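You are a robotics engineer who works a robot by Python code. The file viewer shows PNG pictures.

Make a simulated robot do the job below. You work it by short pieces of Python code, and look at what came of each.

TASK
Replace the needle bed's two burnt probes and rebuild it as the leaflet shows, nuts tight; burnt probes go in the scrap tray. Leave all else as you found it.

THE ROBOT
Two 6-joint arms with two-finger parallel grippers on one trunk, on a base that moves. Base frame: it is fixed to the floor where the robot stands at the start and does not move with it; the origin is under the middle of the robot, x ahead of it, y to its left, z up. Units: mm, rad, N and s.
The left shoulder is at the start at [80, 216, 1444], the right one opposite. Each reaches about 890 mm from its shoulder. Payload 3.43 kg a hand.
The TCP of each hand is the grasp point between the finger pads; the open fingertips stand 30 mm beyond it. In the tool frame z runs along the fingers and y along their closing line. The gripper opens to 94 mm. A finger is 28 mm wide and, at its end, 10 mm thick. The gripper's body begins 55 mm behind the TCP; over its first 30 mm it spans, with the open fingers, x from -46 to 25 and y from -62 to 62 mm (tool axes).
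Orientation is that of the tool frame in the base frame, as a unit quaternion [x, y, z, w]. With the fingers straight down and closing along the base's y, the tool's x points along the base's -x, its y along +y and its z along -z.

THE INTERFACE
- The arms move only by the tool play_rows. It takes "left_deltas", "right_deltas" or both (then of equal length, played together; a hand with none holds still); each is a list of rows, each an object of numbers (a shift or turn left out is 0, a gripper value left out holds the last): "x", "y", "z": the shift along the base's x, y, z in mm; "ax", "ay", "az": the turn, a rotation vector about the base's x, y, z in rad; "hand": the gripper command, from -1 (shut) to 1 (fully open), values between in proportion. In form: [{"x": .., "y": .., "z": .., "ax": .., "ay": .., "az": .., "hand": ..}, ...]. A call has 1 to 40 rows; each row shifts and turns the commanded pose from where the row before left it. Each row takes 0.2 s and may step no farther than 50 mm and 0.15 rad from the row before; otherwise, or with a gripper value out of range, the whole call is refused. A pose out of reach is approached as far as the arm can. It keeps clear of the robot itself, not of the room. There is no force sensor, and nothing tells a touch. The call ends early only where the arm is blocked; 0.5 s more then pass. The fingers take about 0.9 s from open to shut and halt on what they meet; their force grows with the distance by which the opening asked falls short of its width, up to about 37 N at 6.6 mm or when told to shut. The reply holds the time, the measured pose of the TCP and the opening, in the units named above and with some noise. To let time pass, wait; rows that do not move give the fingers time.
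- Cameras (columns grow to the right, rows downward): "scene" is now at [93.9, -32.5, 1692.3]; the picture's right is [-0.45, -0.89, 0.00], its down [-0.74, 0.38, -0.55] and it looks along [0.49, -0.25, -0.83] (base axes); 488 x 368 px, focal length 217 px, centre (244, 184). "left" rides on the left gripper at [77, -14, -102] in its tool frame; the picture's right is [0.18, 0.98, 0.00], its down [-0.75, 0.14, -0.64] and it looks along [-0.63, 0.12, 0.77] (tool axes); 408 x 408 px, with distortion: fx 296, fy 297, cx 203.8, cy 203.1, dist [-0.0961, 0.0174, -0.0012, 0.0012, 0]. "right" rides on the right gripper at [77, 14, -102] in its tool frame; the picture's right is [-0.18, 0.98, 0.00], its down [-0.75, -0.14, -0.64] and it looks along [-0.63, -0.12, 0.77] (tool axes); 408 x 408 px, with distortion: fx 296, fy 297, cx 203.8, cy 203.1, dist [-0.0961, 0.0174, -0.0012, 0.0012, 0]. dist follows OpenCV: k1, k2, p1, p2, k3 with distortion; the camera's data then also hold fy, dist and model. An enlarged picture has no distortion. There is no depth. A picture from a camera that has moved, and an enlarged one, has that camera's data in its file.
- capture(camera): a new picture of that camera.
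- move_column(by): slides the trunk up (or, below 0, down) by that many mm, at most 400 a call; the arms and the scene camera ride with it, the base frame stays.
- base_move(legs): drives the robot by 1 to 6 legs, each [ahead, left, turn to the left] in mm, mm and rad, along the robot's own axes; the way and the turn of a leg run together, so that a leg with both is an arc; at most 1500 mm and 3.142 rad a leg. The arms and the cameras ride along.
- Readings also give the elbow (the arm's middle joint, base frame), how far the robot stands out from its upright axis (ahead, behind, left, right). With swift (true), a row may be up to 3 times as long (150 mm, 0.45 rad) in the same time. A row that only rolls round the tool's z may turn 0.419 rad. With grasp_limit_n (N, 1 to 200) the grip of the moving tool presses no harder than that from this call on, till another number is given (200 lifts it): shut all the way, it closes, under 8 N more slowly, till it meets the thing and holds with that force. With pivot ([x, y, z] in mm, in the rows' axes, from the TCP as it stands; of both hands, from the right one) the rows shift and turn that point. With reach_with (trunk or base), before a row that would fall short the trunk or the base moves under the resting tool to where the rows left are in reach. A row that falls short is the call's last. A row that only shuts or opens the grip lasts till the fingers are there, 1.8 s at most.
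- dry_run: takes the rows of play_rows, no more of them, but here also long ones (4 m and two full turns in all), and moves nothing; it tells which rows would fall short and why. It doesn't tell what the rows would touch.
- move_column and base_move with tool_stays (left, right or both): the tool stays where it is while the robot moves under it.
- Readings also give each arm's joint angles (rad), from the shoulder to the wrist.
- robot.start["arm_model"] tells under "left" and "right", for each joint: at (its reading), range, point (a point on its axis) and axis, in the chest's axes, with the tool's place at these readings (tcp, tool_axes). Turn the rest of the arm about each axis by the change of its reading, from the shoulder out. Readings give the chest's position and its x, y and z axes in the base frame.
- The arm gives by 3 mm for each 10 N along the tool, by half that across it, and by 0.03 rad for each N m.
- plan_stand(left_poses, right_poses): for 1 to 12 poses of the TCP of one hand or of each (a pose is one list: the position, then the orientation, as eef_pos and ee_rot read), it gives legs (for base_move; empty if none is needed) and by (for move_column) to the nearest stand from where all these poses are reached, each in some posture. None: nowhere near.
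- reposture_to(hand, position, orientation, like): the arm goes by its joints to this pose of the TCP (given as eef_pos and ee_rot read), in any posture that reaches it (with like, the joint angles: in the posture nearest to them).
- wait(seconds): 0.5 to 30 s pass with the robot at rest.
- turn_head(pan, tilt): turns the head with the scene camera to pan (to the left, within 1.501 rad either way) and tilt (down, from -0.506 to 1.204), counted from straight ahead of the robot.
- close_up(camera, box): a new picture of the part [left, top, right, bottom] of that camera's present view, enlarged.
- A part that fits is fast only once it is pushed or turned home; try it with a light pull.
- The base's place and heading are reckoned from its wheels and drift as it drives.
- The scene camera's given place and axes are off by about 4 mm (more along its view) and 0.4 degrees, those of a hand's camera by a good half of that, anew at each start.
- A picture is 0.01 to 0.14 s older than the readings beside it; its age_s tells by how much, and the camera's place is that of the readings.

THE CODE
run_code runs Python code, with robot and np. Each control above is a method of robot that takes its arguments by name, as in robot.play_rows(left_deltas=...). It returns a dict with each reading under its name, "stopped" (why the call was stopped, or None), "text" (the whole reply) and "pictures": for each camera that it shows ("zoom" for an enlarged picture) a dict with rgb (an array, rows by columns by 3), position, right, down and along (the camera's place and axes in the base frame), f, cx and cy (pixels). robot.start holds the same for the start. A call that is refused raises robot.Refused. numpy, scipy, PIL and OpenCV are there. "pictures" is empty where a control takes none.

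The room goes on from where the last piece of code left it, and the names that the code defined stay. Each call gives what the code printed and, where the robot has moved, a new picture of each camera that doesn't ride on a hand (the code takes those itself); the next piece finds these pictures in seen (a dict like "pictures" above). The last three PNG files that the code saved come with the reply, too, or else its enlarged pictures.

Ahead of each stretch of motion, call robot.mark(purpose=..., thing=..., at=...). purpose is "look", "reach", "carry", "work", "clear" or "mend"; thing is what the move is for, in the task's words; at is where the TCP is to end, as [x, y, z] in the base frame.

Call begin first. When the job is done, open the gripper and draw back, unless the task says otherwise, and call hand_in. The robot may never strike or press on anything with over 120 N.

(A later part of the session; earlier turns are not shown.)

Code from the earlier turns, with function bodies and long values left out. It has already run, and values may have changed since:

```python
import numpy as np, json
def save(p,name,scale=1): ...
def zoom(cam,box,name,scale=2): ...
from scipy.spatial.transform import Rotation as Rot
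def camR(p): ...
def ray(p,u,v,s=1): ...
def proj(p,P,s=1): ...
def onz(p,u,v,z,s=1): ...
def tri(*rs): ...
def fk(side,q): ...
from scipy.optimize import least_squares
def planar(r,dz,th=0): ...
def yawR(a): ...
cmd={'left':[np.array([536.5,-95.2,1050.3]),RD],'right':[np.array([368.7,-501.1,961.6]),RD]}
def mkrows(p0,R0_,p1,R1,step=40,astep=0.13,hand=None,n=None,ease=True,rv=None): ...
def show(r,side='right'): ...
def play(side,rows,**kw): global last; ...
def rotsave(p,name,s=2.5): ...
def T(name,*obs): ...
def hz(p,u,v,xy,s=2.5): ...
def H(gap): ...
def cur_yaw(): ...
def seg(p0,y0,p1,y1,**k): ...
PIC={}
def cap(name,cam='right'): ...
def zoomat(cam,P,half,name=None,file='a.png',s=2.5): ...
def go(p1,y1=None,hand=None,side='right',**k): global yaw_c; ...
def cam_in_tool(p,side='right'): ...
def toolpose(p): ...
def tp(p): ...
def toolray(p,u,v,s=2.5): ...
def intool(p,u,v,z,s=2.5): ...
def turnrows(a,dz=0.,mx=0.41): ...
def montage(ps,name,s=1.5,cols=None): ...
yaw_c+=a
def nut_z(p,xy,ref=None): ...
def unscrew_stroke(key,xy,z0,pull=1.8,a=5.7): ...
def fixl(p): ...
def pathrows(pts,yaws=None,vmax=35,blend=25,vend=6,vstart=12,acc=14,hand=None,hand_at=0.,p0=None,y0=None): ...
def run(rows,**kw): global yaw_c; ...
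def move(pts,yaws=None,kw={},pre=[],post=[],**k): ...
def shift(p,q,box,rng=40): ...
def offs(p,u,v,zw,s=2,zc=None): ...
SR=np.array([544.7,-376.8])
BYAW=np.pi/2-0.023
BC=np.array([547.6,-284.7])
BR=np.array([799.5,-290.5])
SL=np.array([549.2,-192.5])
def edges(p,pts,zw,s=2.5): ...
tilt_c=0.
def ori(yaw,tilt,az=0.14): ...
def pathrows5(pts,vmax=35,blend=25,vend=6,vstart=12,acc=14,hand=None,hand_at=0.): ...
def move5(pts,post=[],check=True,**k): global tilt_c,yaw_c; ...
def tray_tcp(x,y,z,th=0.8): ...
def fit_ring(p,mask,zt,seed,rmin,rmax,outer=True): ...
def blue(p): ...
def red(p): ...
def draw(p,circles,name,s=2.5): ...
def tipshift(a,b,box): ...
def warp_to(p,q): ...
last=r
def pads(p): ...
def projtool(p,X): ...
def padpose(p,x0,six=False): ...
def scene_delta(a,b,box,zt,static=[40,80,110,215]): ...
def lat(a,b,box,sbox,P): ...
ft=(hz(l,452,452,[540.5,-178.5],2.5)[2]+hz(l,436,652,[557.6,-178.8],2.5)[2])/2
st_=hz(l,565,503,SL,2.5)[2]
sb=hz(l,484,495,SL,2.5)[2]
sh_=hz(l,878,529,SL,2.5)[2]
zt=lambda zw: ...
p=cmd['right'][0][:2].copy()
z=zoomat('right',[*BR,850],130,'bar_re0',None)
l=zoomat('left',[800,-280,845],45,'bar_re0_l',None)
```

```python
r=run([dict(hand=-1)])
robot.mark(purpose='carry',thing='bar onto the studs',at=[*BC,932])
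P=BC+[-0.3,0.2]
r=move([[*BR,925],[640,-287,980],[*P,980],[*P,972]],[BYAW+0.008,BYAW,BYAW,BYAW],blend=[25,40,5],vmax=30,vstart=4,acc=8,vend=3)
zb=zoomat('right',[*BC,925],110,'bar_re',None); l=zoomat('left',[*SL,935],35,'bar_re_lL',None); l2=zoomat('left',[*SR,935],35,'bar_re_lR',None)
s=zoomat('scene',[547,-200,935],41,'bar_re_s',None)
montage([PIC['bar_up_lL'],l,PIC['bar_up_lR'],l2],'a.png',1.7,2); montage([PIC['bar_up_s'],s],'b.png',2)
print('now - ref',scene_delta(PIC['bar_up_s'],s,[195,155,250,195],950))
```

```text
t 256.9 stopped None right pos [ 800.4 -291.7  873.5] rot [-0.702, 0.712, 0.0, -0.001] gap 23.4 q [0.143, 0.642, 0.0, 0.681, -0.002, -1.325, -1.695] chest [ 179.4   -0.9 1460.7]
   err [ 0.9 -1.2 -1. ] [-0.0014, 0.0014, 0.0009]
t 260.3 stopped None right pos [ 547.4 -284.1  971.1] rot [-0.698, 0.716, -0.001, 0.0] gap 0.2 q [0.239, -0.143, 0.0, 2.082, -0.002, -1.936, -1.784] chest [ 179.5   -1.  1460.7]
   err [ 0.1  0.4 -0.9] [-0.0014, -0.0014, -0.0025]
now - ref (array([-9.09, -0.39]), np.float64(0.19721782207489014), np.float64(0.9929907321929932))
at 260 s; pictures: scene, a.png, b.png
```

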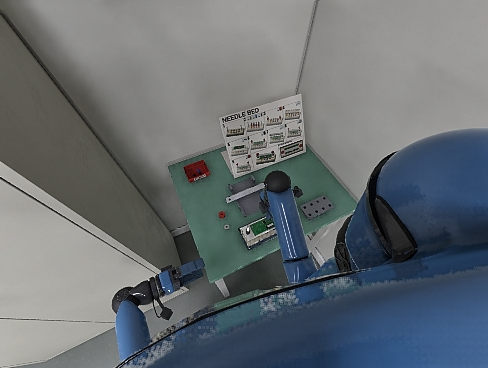

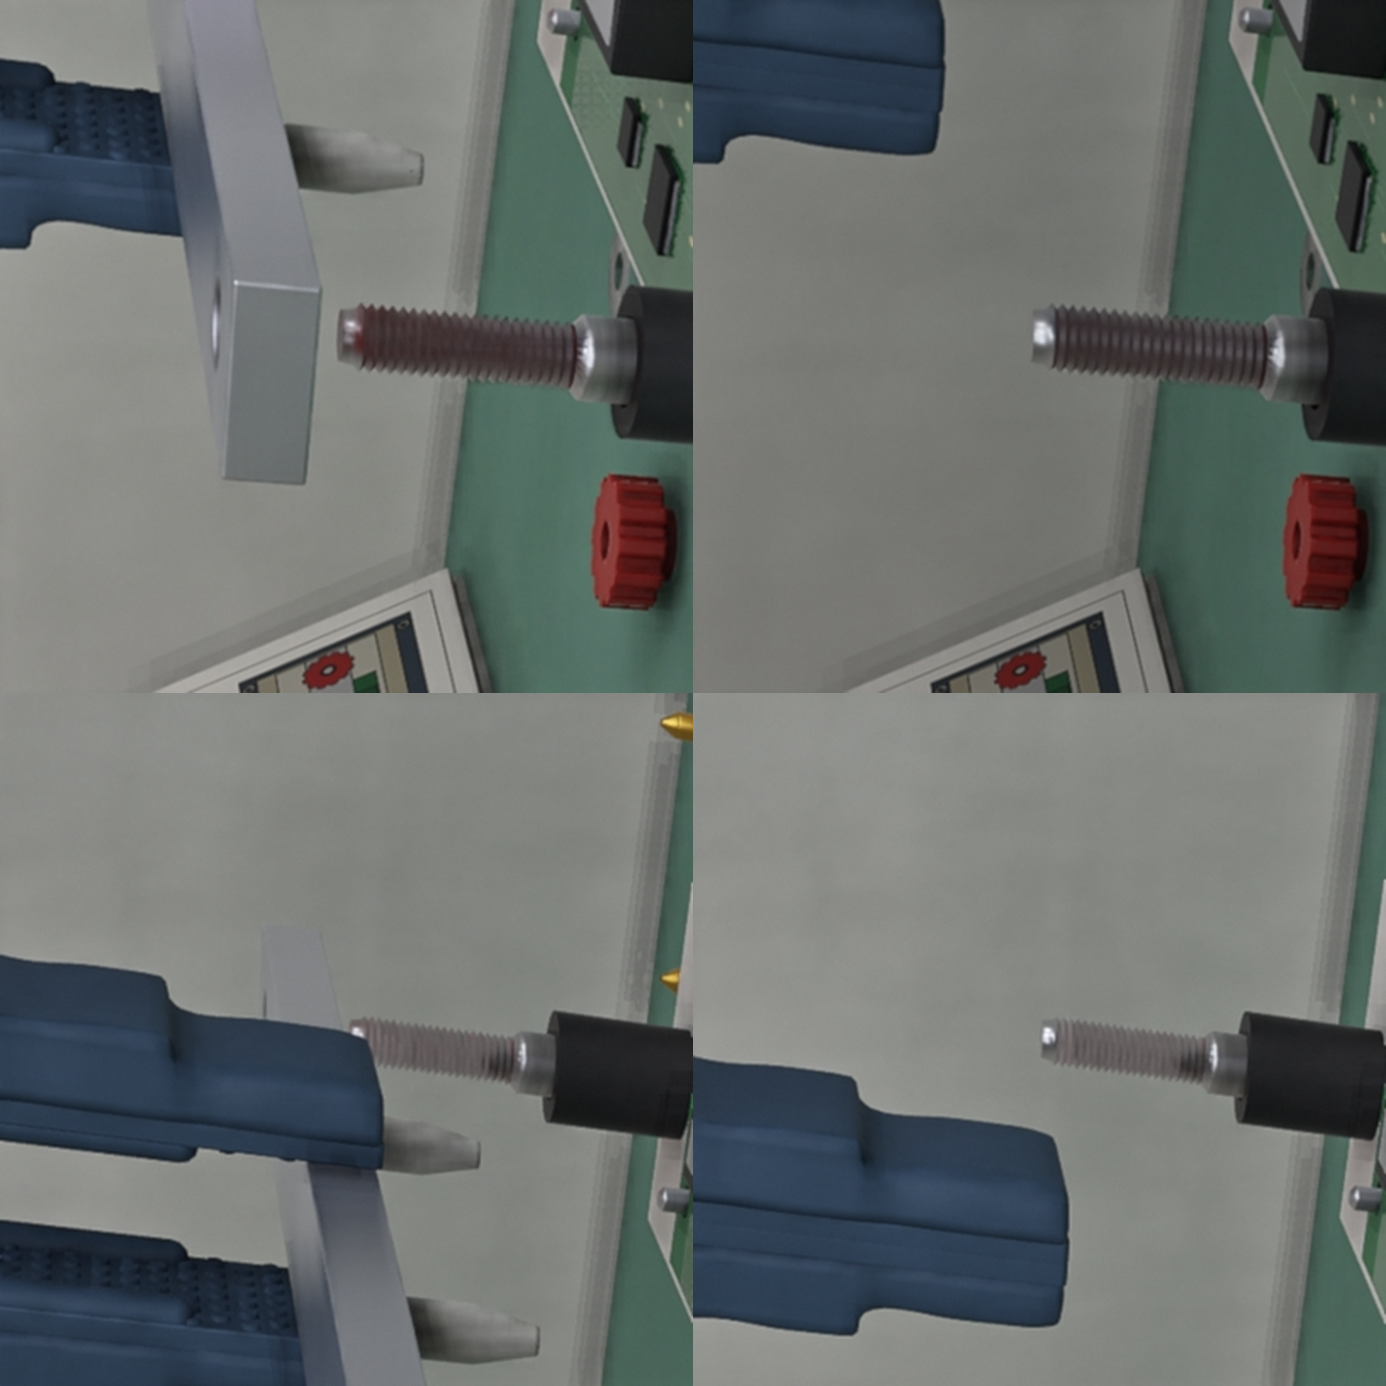

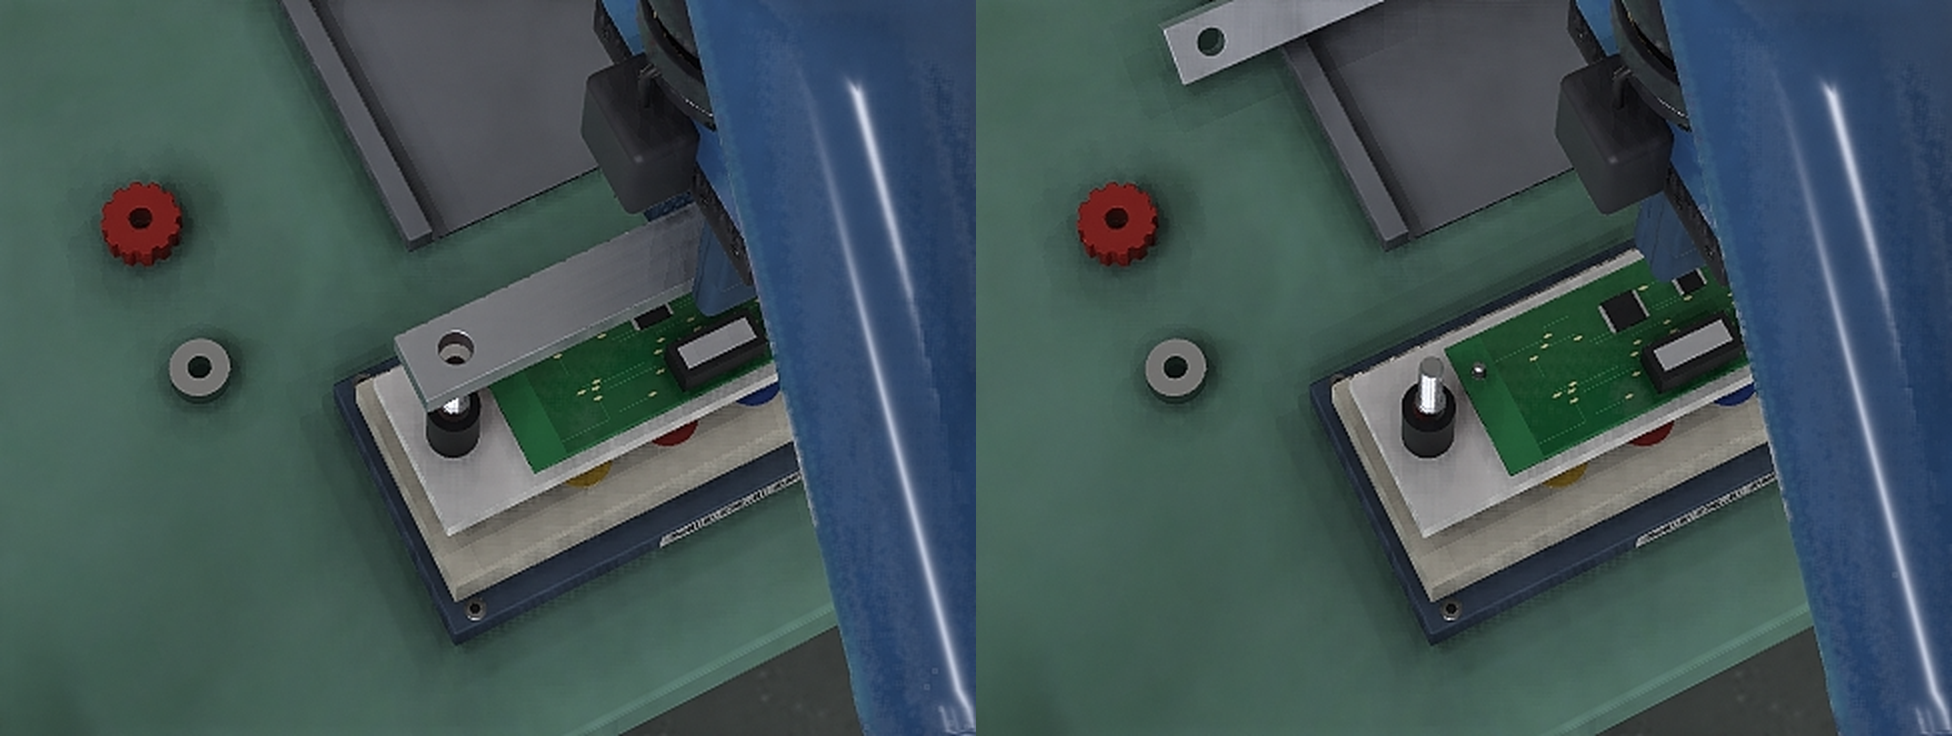

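```python
s=zoomat('scene',[740,-285,835],41,'drop_s','a.png',2.5)
l=zoomat('left',[730,-260,835],55,'drop_l','b.png',2.5)
save(cap('drop_r'),'c.png',2.5)
```

```text
at 260 s; pictures: a.png, b.png, c.png
```

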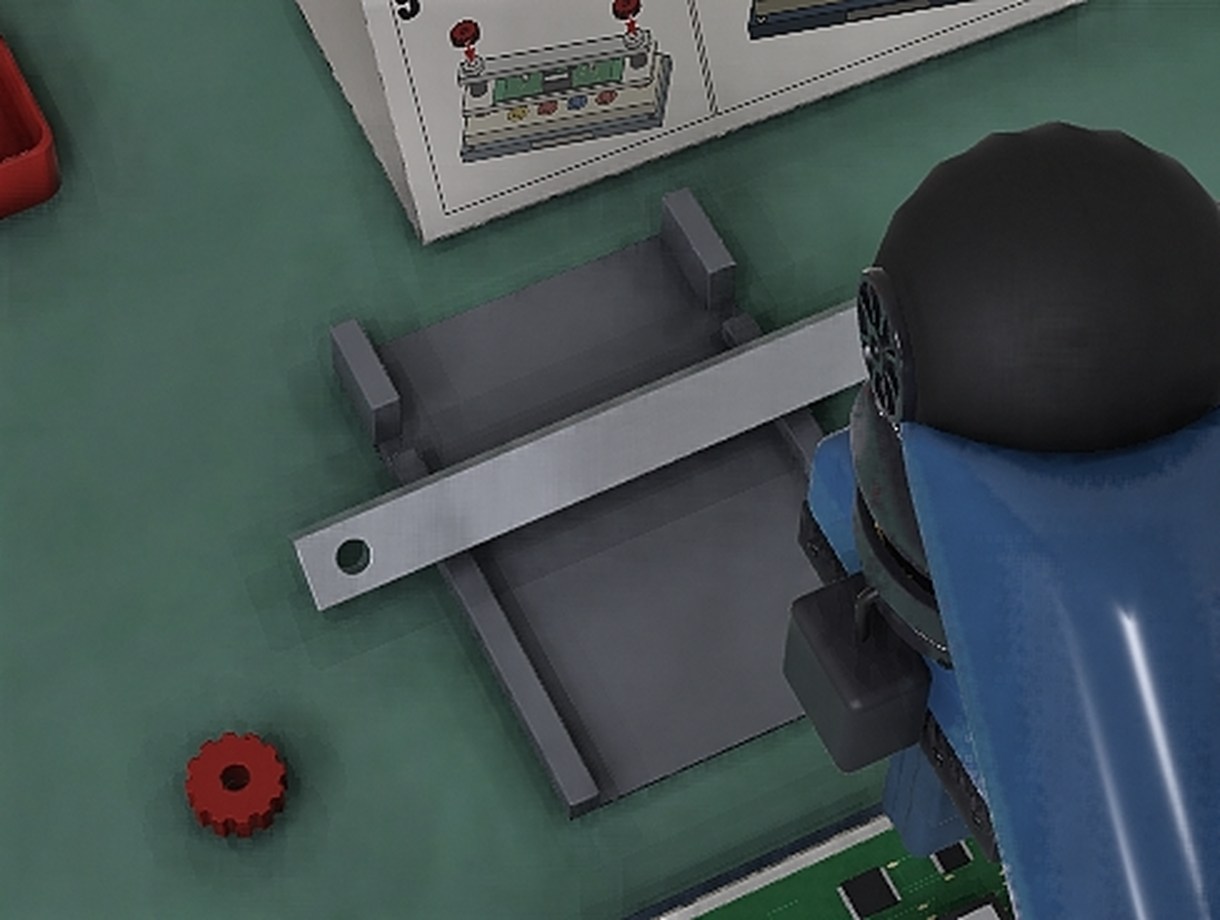

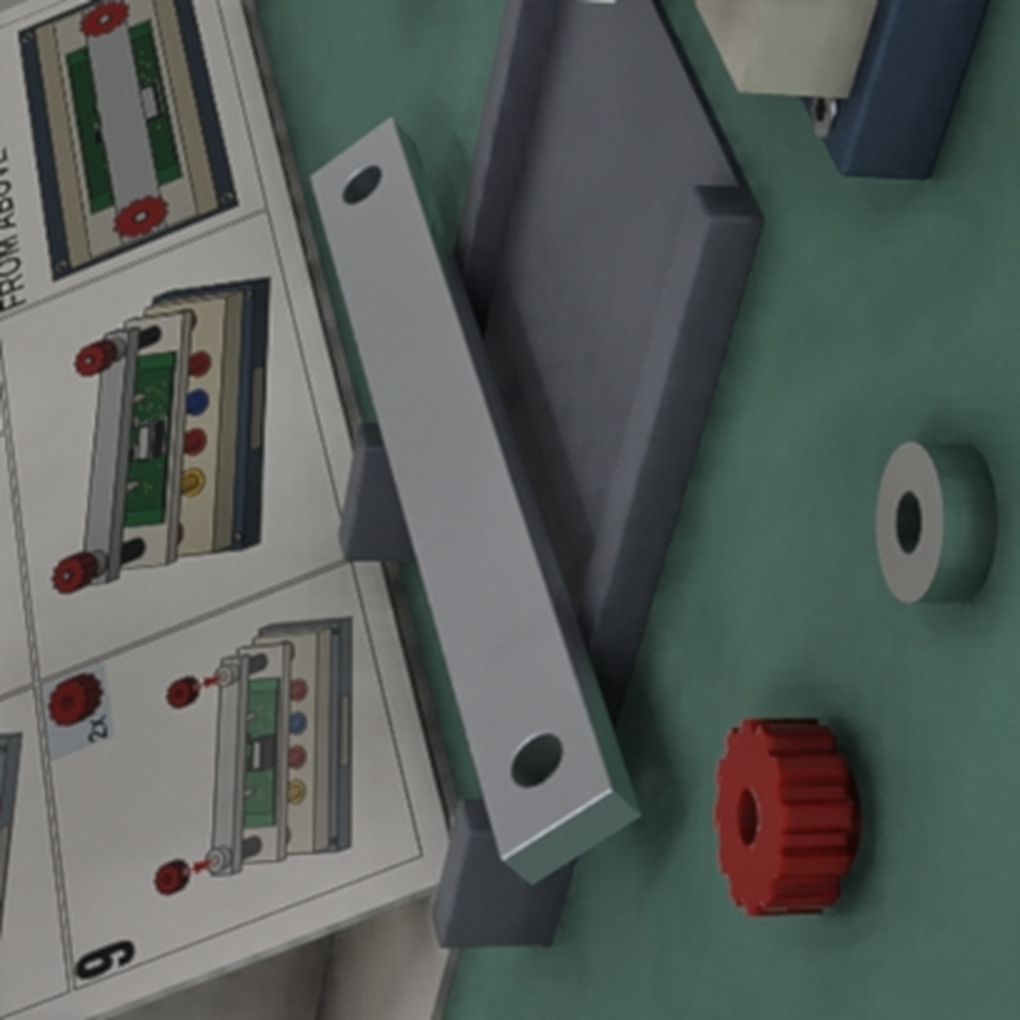

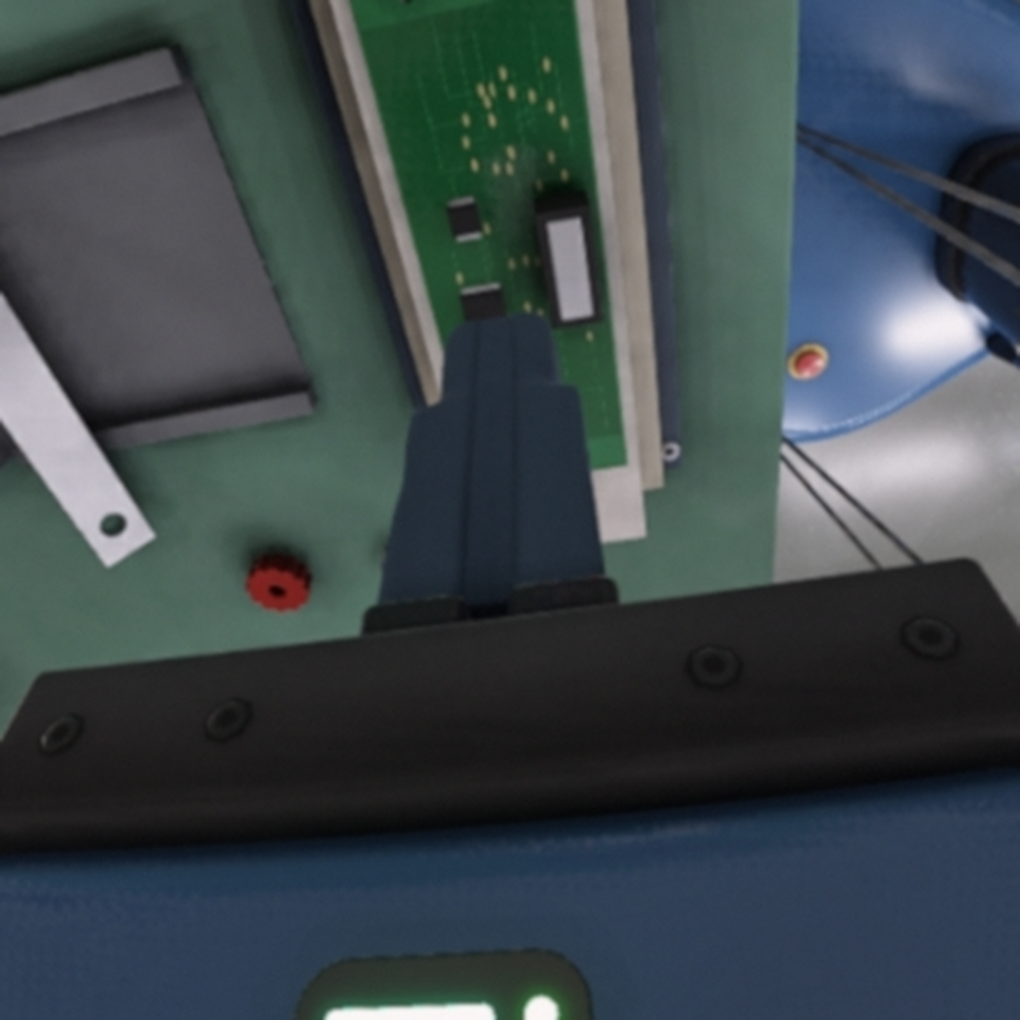

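```python
dl,ds,dr=PIC['drop_l'],PIC['drop_s'],PIC['drop_r']
HL,HW=108,12
def barR(x): return Rot.from_rotvec([0,0,x[3]])*Rot.from_rotvec([x[5],0,0])*Rot.from_rotvec([0,-x[4],0])
def barP(x,q): return barR(x).apply(q)+x[:3]     # origin: middle of the top face; x across, y along
obsL=[((-HW,HL,0),(611,790)),((HW,HL,0),(502,859)),((-HW,-HL,0),(392,117)),((HW,-HL,0),(310,176)),((0,92,0),(537,760)),((0,-92,0),(362,184)),((-HW,HL,-10),(640,816)),((HW,HL,-10),(532,885))]
obsR=[((-HW,HL,0),(156,538)),((HW,HL,0),(109,568)),((0,92,0),(113,524))]
obsS=[((-HW,HL,0),(319,611)),((HW,HL,0),(292,542)),((0,92,0),(353,556))]
sb_=np.array([639,-223,0])-onz(ds,570,808,827.2,2.5)*[1,1,0]; print('scene bias',sb_)
def res(x):
    r=[(proj(dl,barP(x,q),2.5)-uv)/6 for q,uv in obsL]+[(proj(dr,barP(x,q),2.5)-uv)/2.5*0.5 for q,uv in obsR]+[(proj(ds,barP(x,q)-sb_,2.5)-uv)/3*0.5 for q,uv in obsS]
    return np.r_[np.ravel(r),x[5]*300]
s_=least_squares(res,[740,-288,842,0,0.58,0]); XB=s_.x; print(XB[:3],np.round(XB[3:],4).tolist(),np.round(s_.fun,1))
print('near lower edge',barP(XB,(-HW,0,-10)),'peg tip',barP(XB,(0,37,-32.4)))
```

```text
scene bias [-2.64 -4.35  0.  ]
[ 736.34 -290.03  842.77] [-0.0201, 0.78, -0.0004] [ 0.2 -0.2 -0.1 -0.2  0.1 -0.1  0.1 -0.  -0.  -0.2  0.2  0.2  0.4 -0.   0.1 -0.2 -0.3  0.2 -0.5  0.5 -0.2  0.7 -0.2  0.   0.  -0.3 -0.   0.1 -0.1]
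near lower edge [ 734.85 -290.01  827.22] peg tip [ 759.87 -253.51  819.72]
at 260 s; pictures: none, as the robot has not moved
```

```python
AZ=float(XB[3]); TH=float(XB[4]); YB=np.pi/2+AZ
def ori(yaw,tilt,az=None):
    az=AZ if az is None else az
    return Rot.from_rotvec(-tilt*np.array([-np.sin(az),np.cos(az),0]))*yawR(yaw)
Rg=ori(YB,TH).as_matrix(); print(Rg, barR(XB).as_matrix())
G=barP(XB,(0,0,-9))-30*Rg[:,2]+[0,0,2.0]+[-0.8,0.8,0]; print(G)
robot.mark(purpose='mend',thing='bar, fallen onto the rest',at=G.tolist())
pre=G-22*Rg[:,2]
r=move5([[610,-287,962,YB,0.25],[*(G-55*Rg[:,2]),YB,TH],[*pre,YB,TH]],blend=[30,15],vend=5,hand=H(31))
z=zoomat('right',barP(XB,(0,0,0)),130,'mend0','a.png',2.5); l=zoomat('left',[730,-270,845],45,'mend0_l','b.png',2.5)
```

```text
[[-0.02 -0.71  0.7 ]
 [-1.    0.01 -0.01]
 [-0.   -0.7  -0.71]] [[ 0.71  0.02 -0.7 ]
 [-0.01  1.    0.01]
 [ 0.7  -0.    0.71]]
[ 720.78 -288.94  859.7 ]
t 262.5 stopped None right pos [ 705.8 -288.5  873.8] rot [-0.647, 0.66, -0.273, 0.267] gap 30.7 q [0.232, -0.106, 0.0, 1.552, 0.23, -0.688, -1.899] chest [ 179.4   -0.9 1460.7]
   err [ 0.49  0.13 -1.54] [-0.0009, -0.0035, -0.0001]
at 263 s; pictures: scene, a.png, b.png
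```

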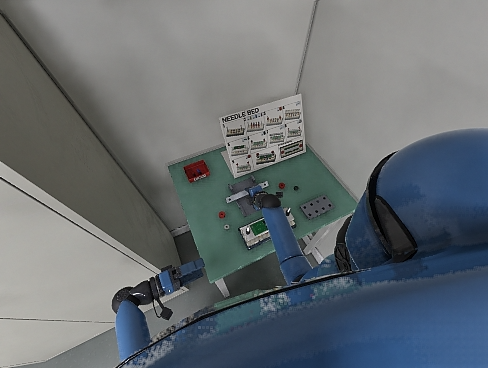

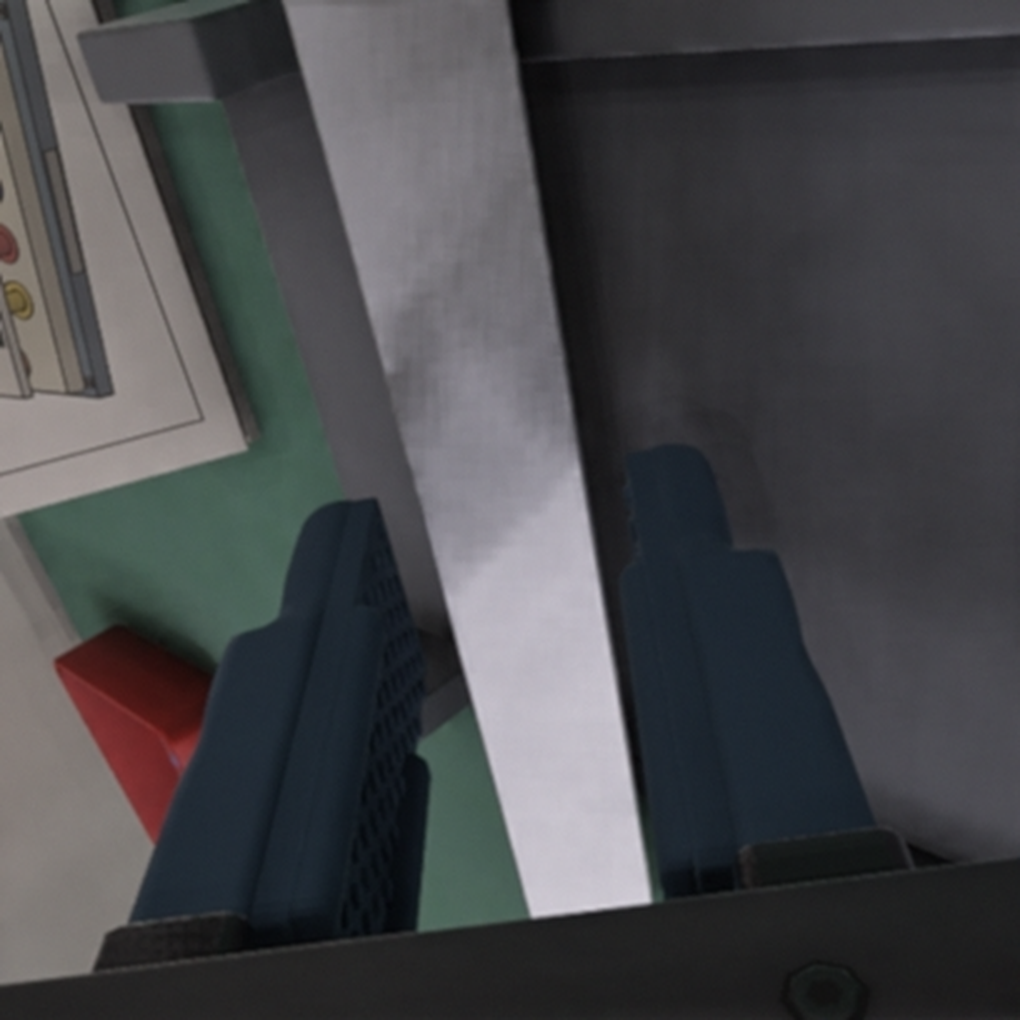

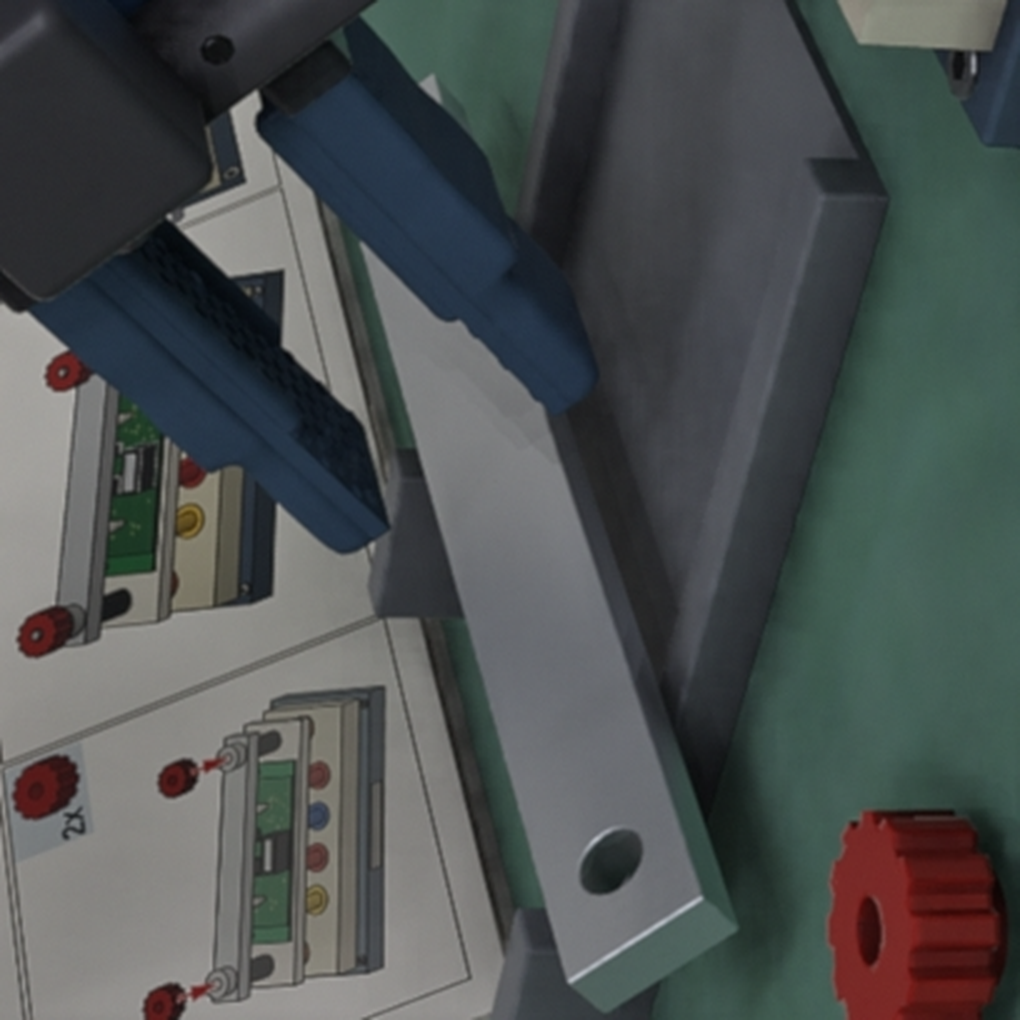

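```python
print(cmd['right'][0], yaw_c, tilt_c, G, XB)
r=robot.capture(camera='right'); p=r['pictures']['right']
print({k:r[k] for k in r if k not in('pictures','text')})
from PIL import Image
Image.fromarray(p['rgb']).resize((1020,1020),Image.LANCZOS).save('/tmp/a.png')
PIC['mend1']=p
```

```text
[ 705.31 -288.63  875.34] 1.550696357454372 0.7800467846153565 [ 720.78 -288.94  859.7 ] [ 736.34 -290.03  842.77   -0.02    0.78   -0.  ]
{'stopped': None, 'taken': ''}
at 263 s; pictures: a.png
```

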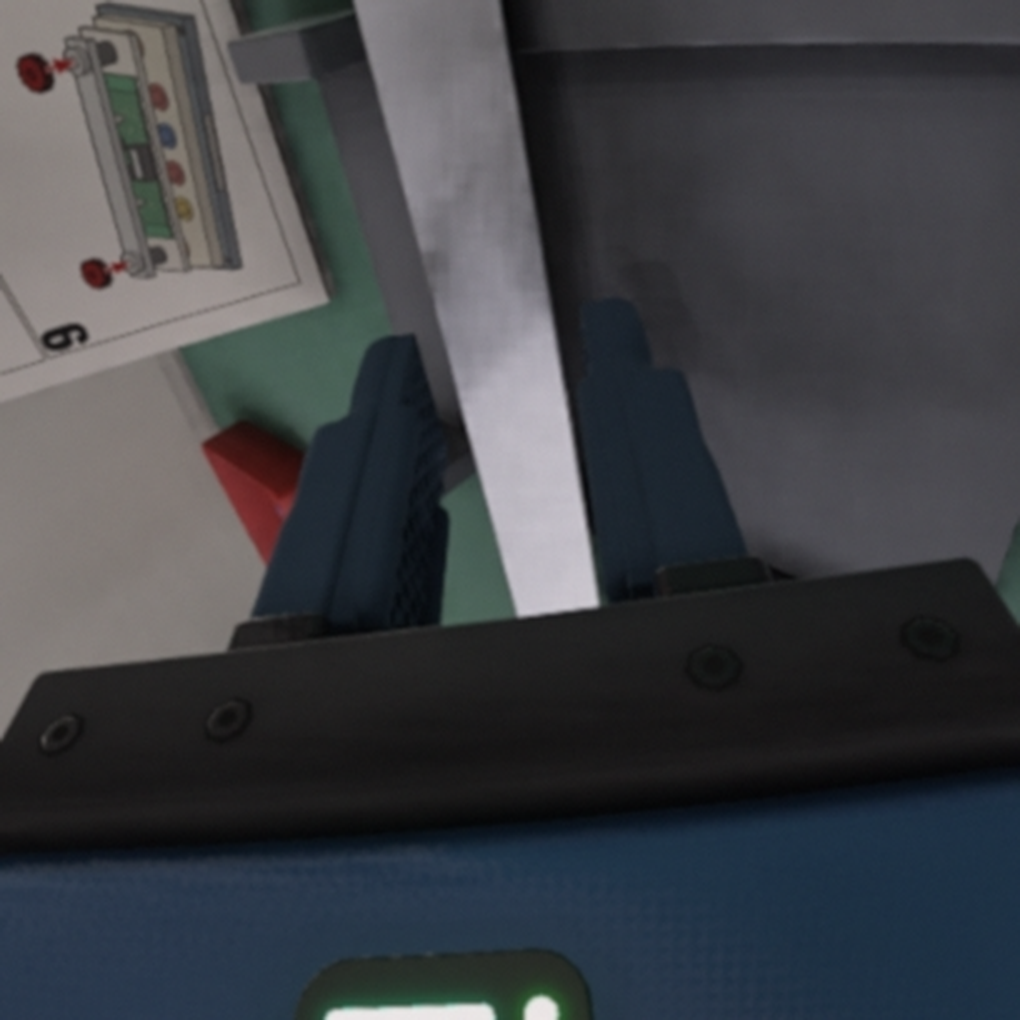

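```python
p=PIC['mend0']
for z in (41,43,45):
    print(z,[np.round(intool(p,u,v,z),1) for u,v in [(283,0),(533,918),(508,0),(652,903)]])
print(last)
montage([PIC['mend0'],PIC['mend0_l']],'a.png',2,2)
```

```text
41 [array([ 68.8, -13.5,  41. ]), array([-80.7, -12.8,  41. ]), array([64.4, 10.4, 41. ]), array([-80.7,  10.4,  41. ])]
43 [array([ 68.7, -13.8,  43. ]), array([-82.9, -13.1,  43. ]), array([64.2, 10.3, 43. ]), array([-82.9,  10.3,  43. ])]
45 [array([ 68.6, -14.2,  45. ]), array([-85.1, -13.5,  45. ]), array([64. , 10.3, 45. ]), array([-85.1,  10.3,  45. ])]
{'stopped': None, 'text': "t: 262.5\nleft_eef_pos: [487.8, 40.5, 947.7]\nleft_ee_rot: [-0.002, 0.781, -0.625, 0.003]\nleft_finger_gap: 93.8\nleft_joint angles: [0.108, -0.297, 0.0, 1.63, 1.332, -1.62, -0.255]\nleft_elbow: [188.9, 205.9, 1101.8]\nright_eef_pos: [705.8, -288.5, 873.8]\nright_ee_rot: [-0.647, 0.66, -0.273, 0.267]\nright_finger_gap: 30.7\nright_joint angles: [0.232, -0.106, 0.0, 1.552, 0.23, -0.688, -1.899]\nright_elbow: [258.1, -214.3, 1095.0]\nright joints allow a turn about the tool's z of: [4.887, -1.047]\ntrunk travel left (down, up): [-792.0, 48.0]\nrobot x, y, heading: [180.4, -2.1, 0.01]\nstands out: [565.0, 337.0, 304.0, 393.0]\nchest position: [179.4, -0.9, 1460.7]\nchest axes: [[1.0, 0.0042, -0.0002], [-0.0042, 1.0, 0.0], [0.0002, 0.0, 1.0]]\nhead pan, tilt: [-0.469, 0.984]", 't': 262.5, 'left_eef_pos': [487.8, 40.5, 947.7], 'left_ee_rot': [-0.002, 0.781, -0.625, 0.003], 'left_finger_gap': 93.8, 'left_joint angles': [0.108, -0.297, 0.0, 1.63, 1.332, -1.62, -0.255], 'left_elbow': [188.9, 205.9, 1101.8], 'right_eef_pos': [705.8, -288.5, 873.8], 'right_ee_rot': [-0.647, 0.66, -0.273, 0.267], 'right_finger_gap': 30.7, 'right_joint angles': [0.232, -0.106, 0.0, 1.552, 0.23, -0.688, -1.899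], 'right_elbow': [258.1, -214.3, 1095.0], "right joints allow a turn about the tool's z of": [4.887, -1.047], 'trunk travel left (down, up)': [-792.0, 48.0], 'robot x, y, heading': [180.4, -2.1, 0.01], 'stands out': [565.0, 337.0, 304.0, 393.0], 'chest position': [179.4, -0.9, 1460.7], 'chest axes': [[1.0, 0.0042, -0.0002], [-0.0042, 1.0, 0.0], [0.0002, 0.0, 1.0]], 'head pan, tilt': [-0.469, 0.984], 'pictures': {}}
at 263 s; pictures: a.png
```

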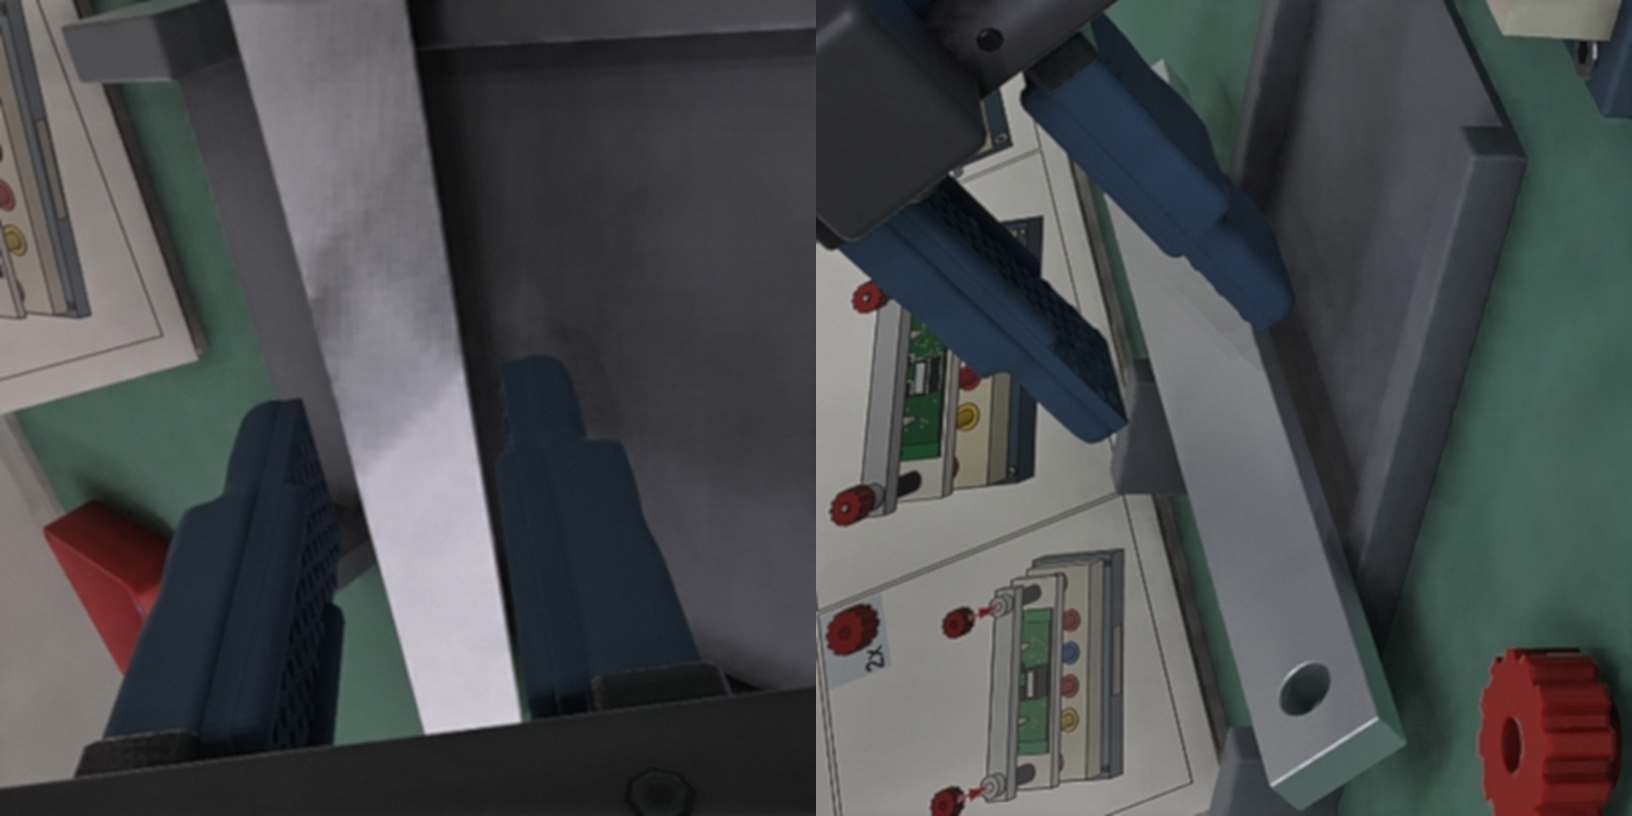

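```python
Rg=cmd['right'][1].as_matrix()
G2=cmd['right'][0]+22*Rg[:,2]-2.4*Rg[:,1]
mid=cmd['right'][0]+9*Rg[:,2]-2.4*Rg[:,1]
print(G2,Rg)
robot.mark(purpose='mend',thing='bar',at=[float(v) for v in G2])
r=move5([[*mid,yaw_c,tilt_c],[*G2,yaw_c,tilt_c]],blend=4,vend=3,vstart=5,vmax=8,post=[{}])
a=zoomat('right',XB[:3],110,'mend2',None)
b=zoomat('left',XB[:3]+[0,0,5],45,'mend2_l',None)
montage([a,b],'a.png',2,2)
```

```text
[ 722.48 -288.97  861.39] [[-0.02 -0.71  0.7 ]
 [-1.    0.01 -0.01]
 [-0.   -0.7  -0.71]]
t 263.7 stopped None right pos [ 721.6 -289.7  860.8] rot [-0.647, 0.66, -0.272, 0.267] gap 31.1 q [0.223, -0.051, 0.0, 1.452, 0.234, -0.642, -1.902] chest [ 178.4   -0.8 1461. ]
   err [-0.88 -0.73 -0.59] [0.0004, -0.0022, 0.0004]
at 264 s; pictures: scene, a.png
```

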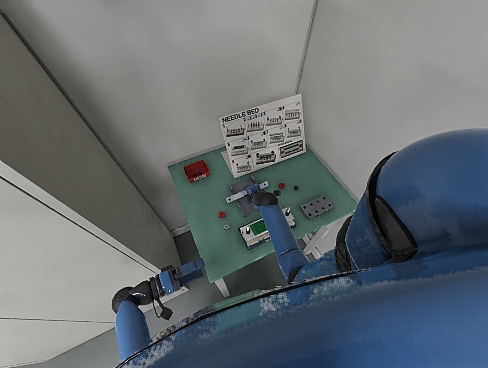

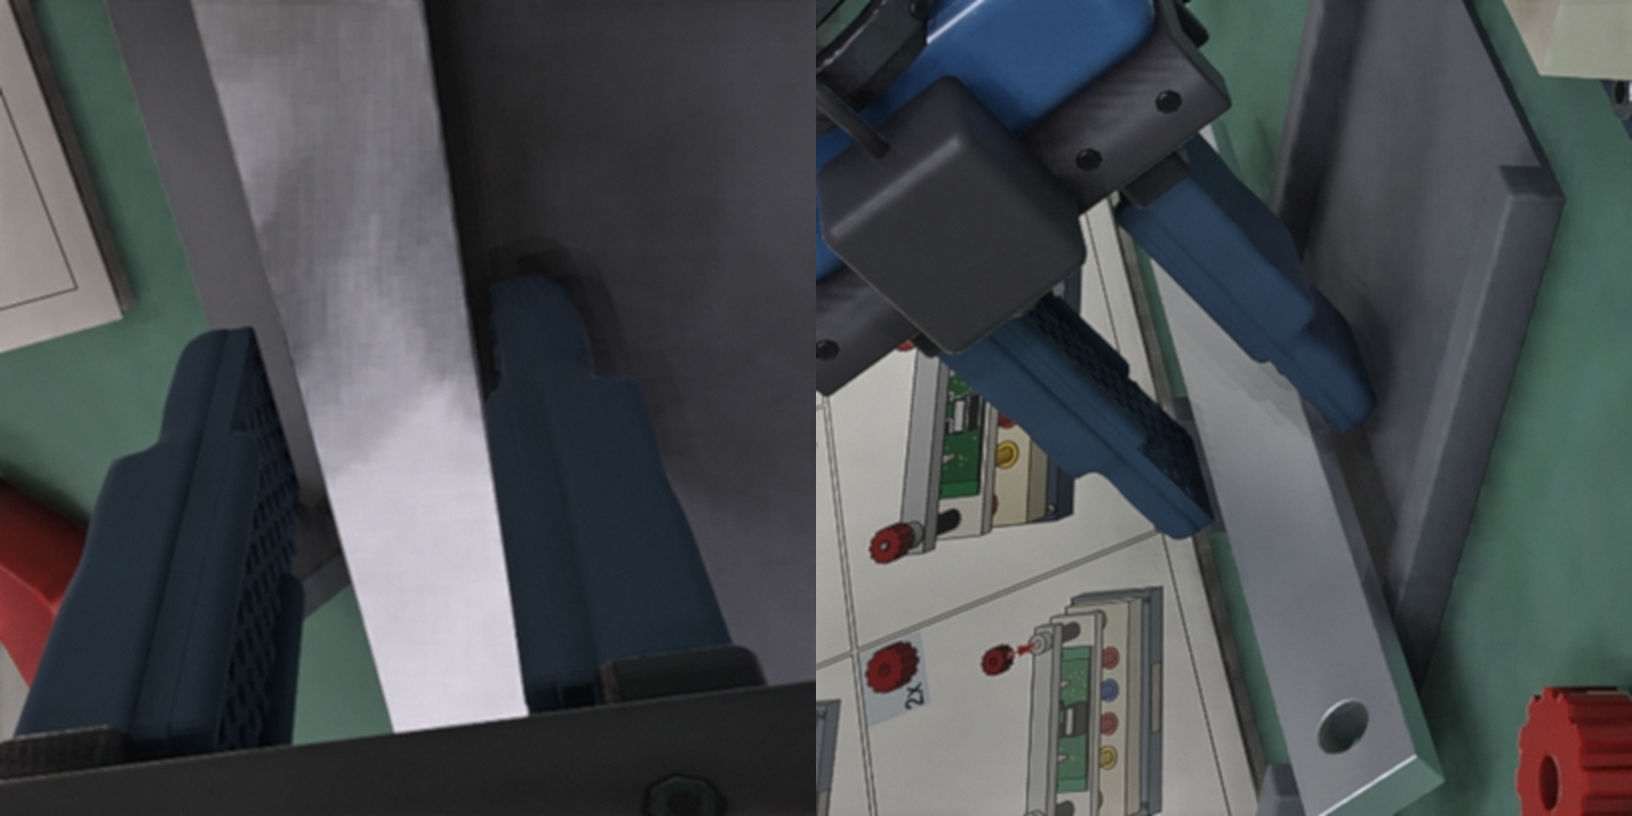

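```python
p=PIC['mend2']
for z in (19,21,23,25,27):
    print(z,[np.round(intool(p,u,v,z,2),1) for u,v in [(190,0),(394,733),(423,0),(527,715)]])
b=zoomat('left',XB[:3]+[-5,10,-5],20,'mend3_l',None)
montage([b],'a.png',2.5,1)
```

```text
19 [array([ 57.2, -10.5,  19. ]), array([-56.5, -10.1,  19. ]), array([52.8, 13. , 19. ]), array([-56.2,  12.6,  19. ])]
21 [array([ 56.8, -10.9,  21. ]), array([-58.7, -10.5,  21. ]), array([52.4, 13. , 21. ]), array([-58.4,  12.6,  21. ])]
23 [array([ 56.5, -11.3,  23. ]), array([-60.9, -10.9,  23. ]), array([52., 13., 23.]), array([-60.6,  12.6,  23. ])]
25 [array([ 56.2, -11.7,  25. ]), array([-63.1, -11.3,  25. ]), array([51.6, 12.9, 25. ]), array([-62.8,  12.6,  25. ])]
27 [array([ 55.8, -12.1,  27. ]), array([-65.3, -11.7,  27. ]), array([51.2, 12.9, 27. ]), array([-65. ,  12.5,  27. ])]
at 264 s; pictures: a.png
```

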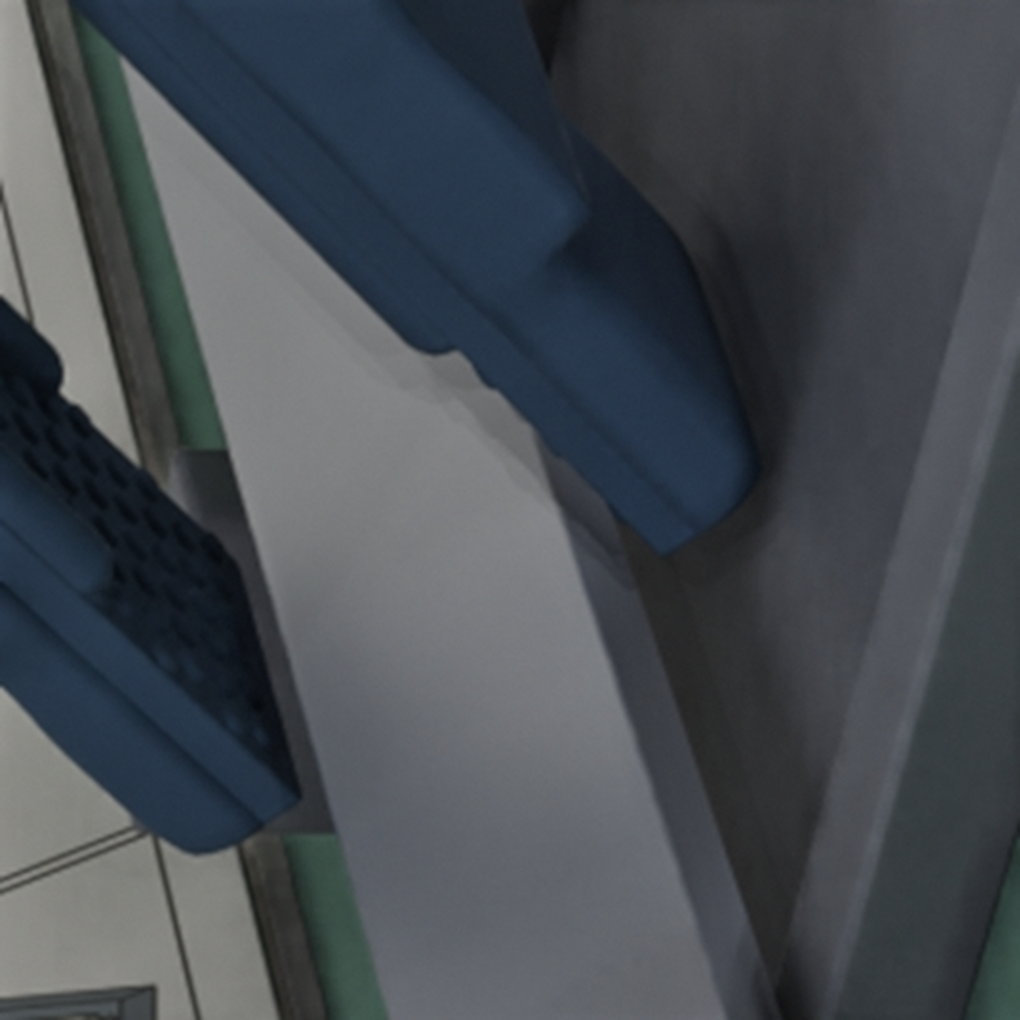

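```python
import cv2
b=PIC['mend3_l']
im=np.array(Image.fromarray(b['rgb']).resize((1020,1020),Image.LANCZOS))
def P2(P): 
    u,v=proj(b,P); return (int(u*2.5),int(v*2.5))
for x in(-12,12):
    for z in (0,-10):
        cv2.line(im,P2(barP(XB,[x,-60,z])),P2(barP(XB,[x,60,z])),(255,0,0) if z==0 else (255,255,0),1)
Rg=cmd['right'][1].as_matrix(); T=np.array(last['right_eef_pos'])
for y in(-15.5,15.5):
    for x in (-10,14):
        cv2.line(im,P2(T+Rg@[x,y,0]),P2(T+Rg@[x,y,30]),(0,255,0),1)
Image.fromarray(im).save('/tmp/a.png')
```

```text
at 264 s; pictures: a.png
```

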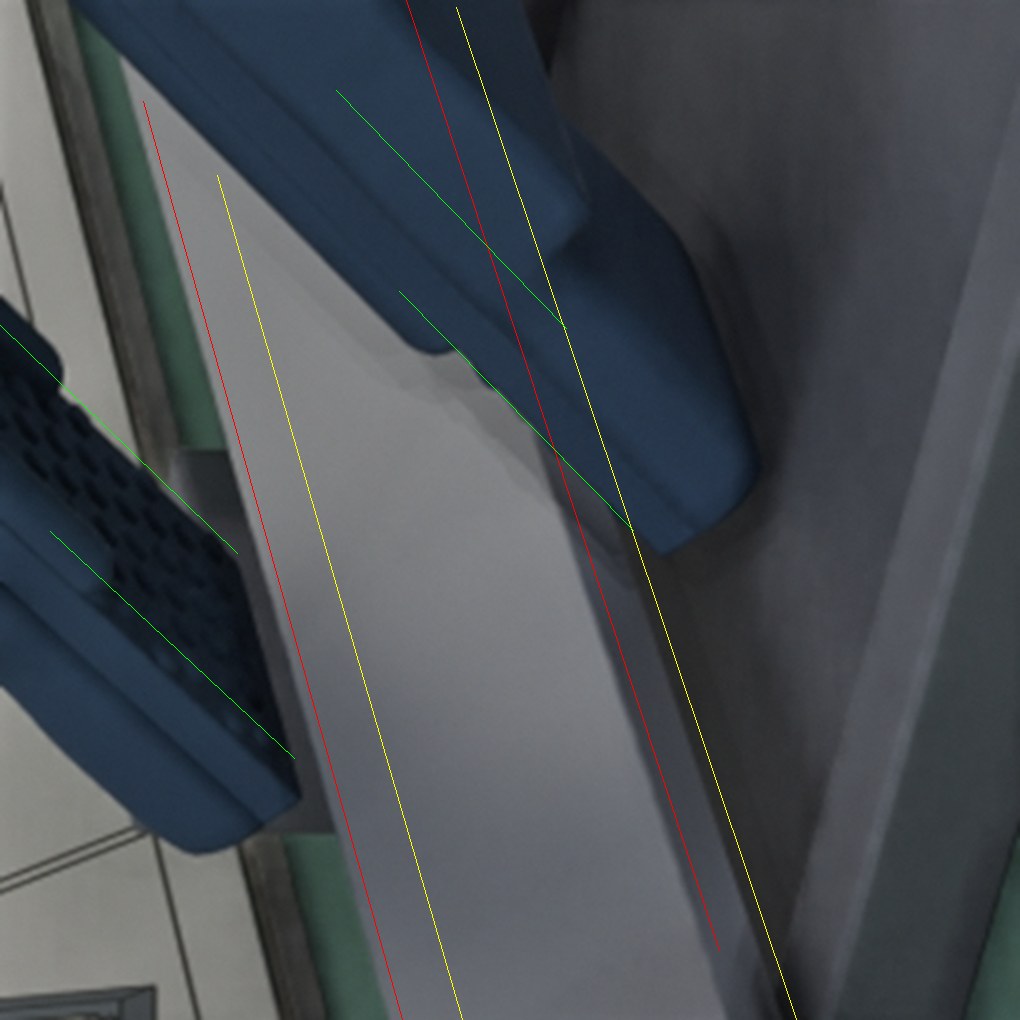

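```python
r=run([{'hand':-1}])
c1=zoomat('left',XB[:3]+[0,0,5],45,'mend4_l',None)
p0=cmd['right'][0].copy()
r=move5([[*(p0+[-2,0,14]),yaw_c,tilt_c]],vstart=3,vend=4,vmax=7,post=[{}])
a=zoomat('right',XB[:3]+[0,0,14],110,'mend5',None)
b=zoomat('left',XB[:3]+[0,0,5],45,'mend5_l',None)
montage([a,b],'a.png',2,2)
```

```text
t 264.5 stopped None right pos [ 721.8 -289.3  862. ] rot [-0.647, 0.66, -0.272, 0.267] gap 23.6 q [0.225, -0.051, 0.0, 1.45, 0.236, -0.642, -1.904] chest [ 180.1   -0.3 1460.5]
   err [-0.68 -0.33  0.61] [0.0004, -0.0022, 0.0004]
t 265.4 stopped None right pos [ 720.5 -289.8  874. ] rot [-0.647, 0.661, -0.272, 0.266] gap 23.6 q [0.223, -0.066, 0.0, 1.51, 0.22, -0.686, -1.883] chest [ 180.1   -0.3 1460.5]
   err [ 0.02 -0.83 -1.39] [-0.0003, -0.0004, -0.0014]
at 265 s; pictures: scene, a.png
```

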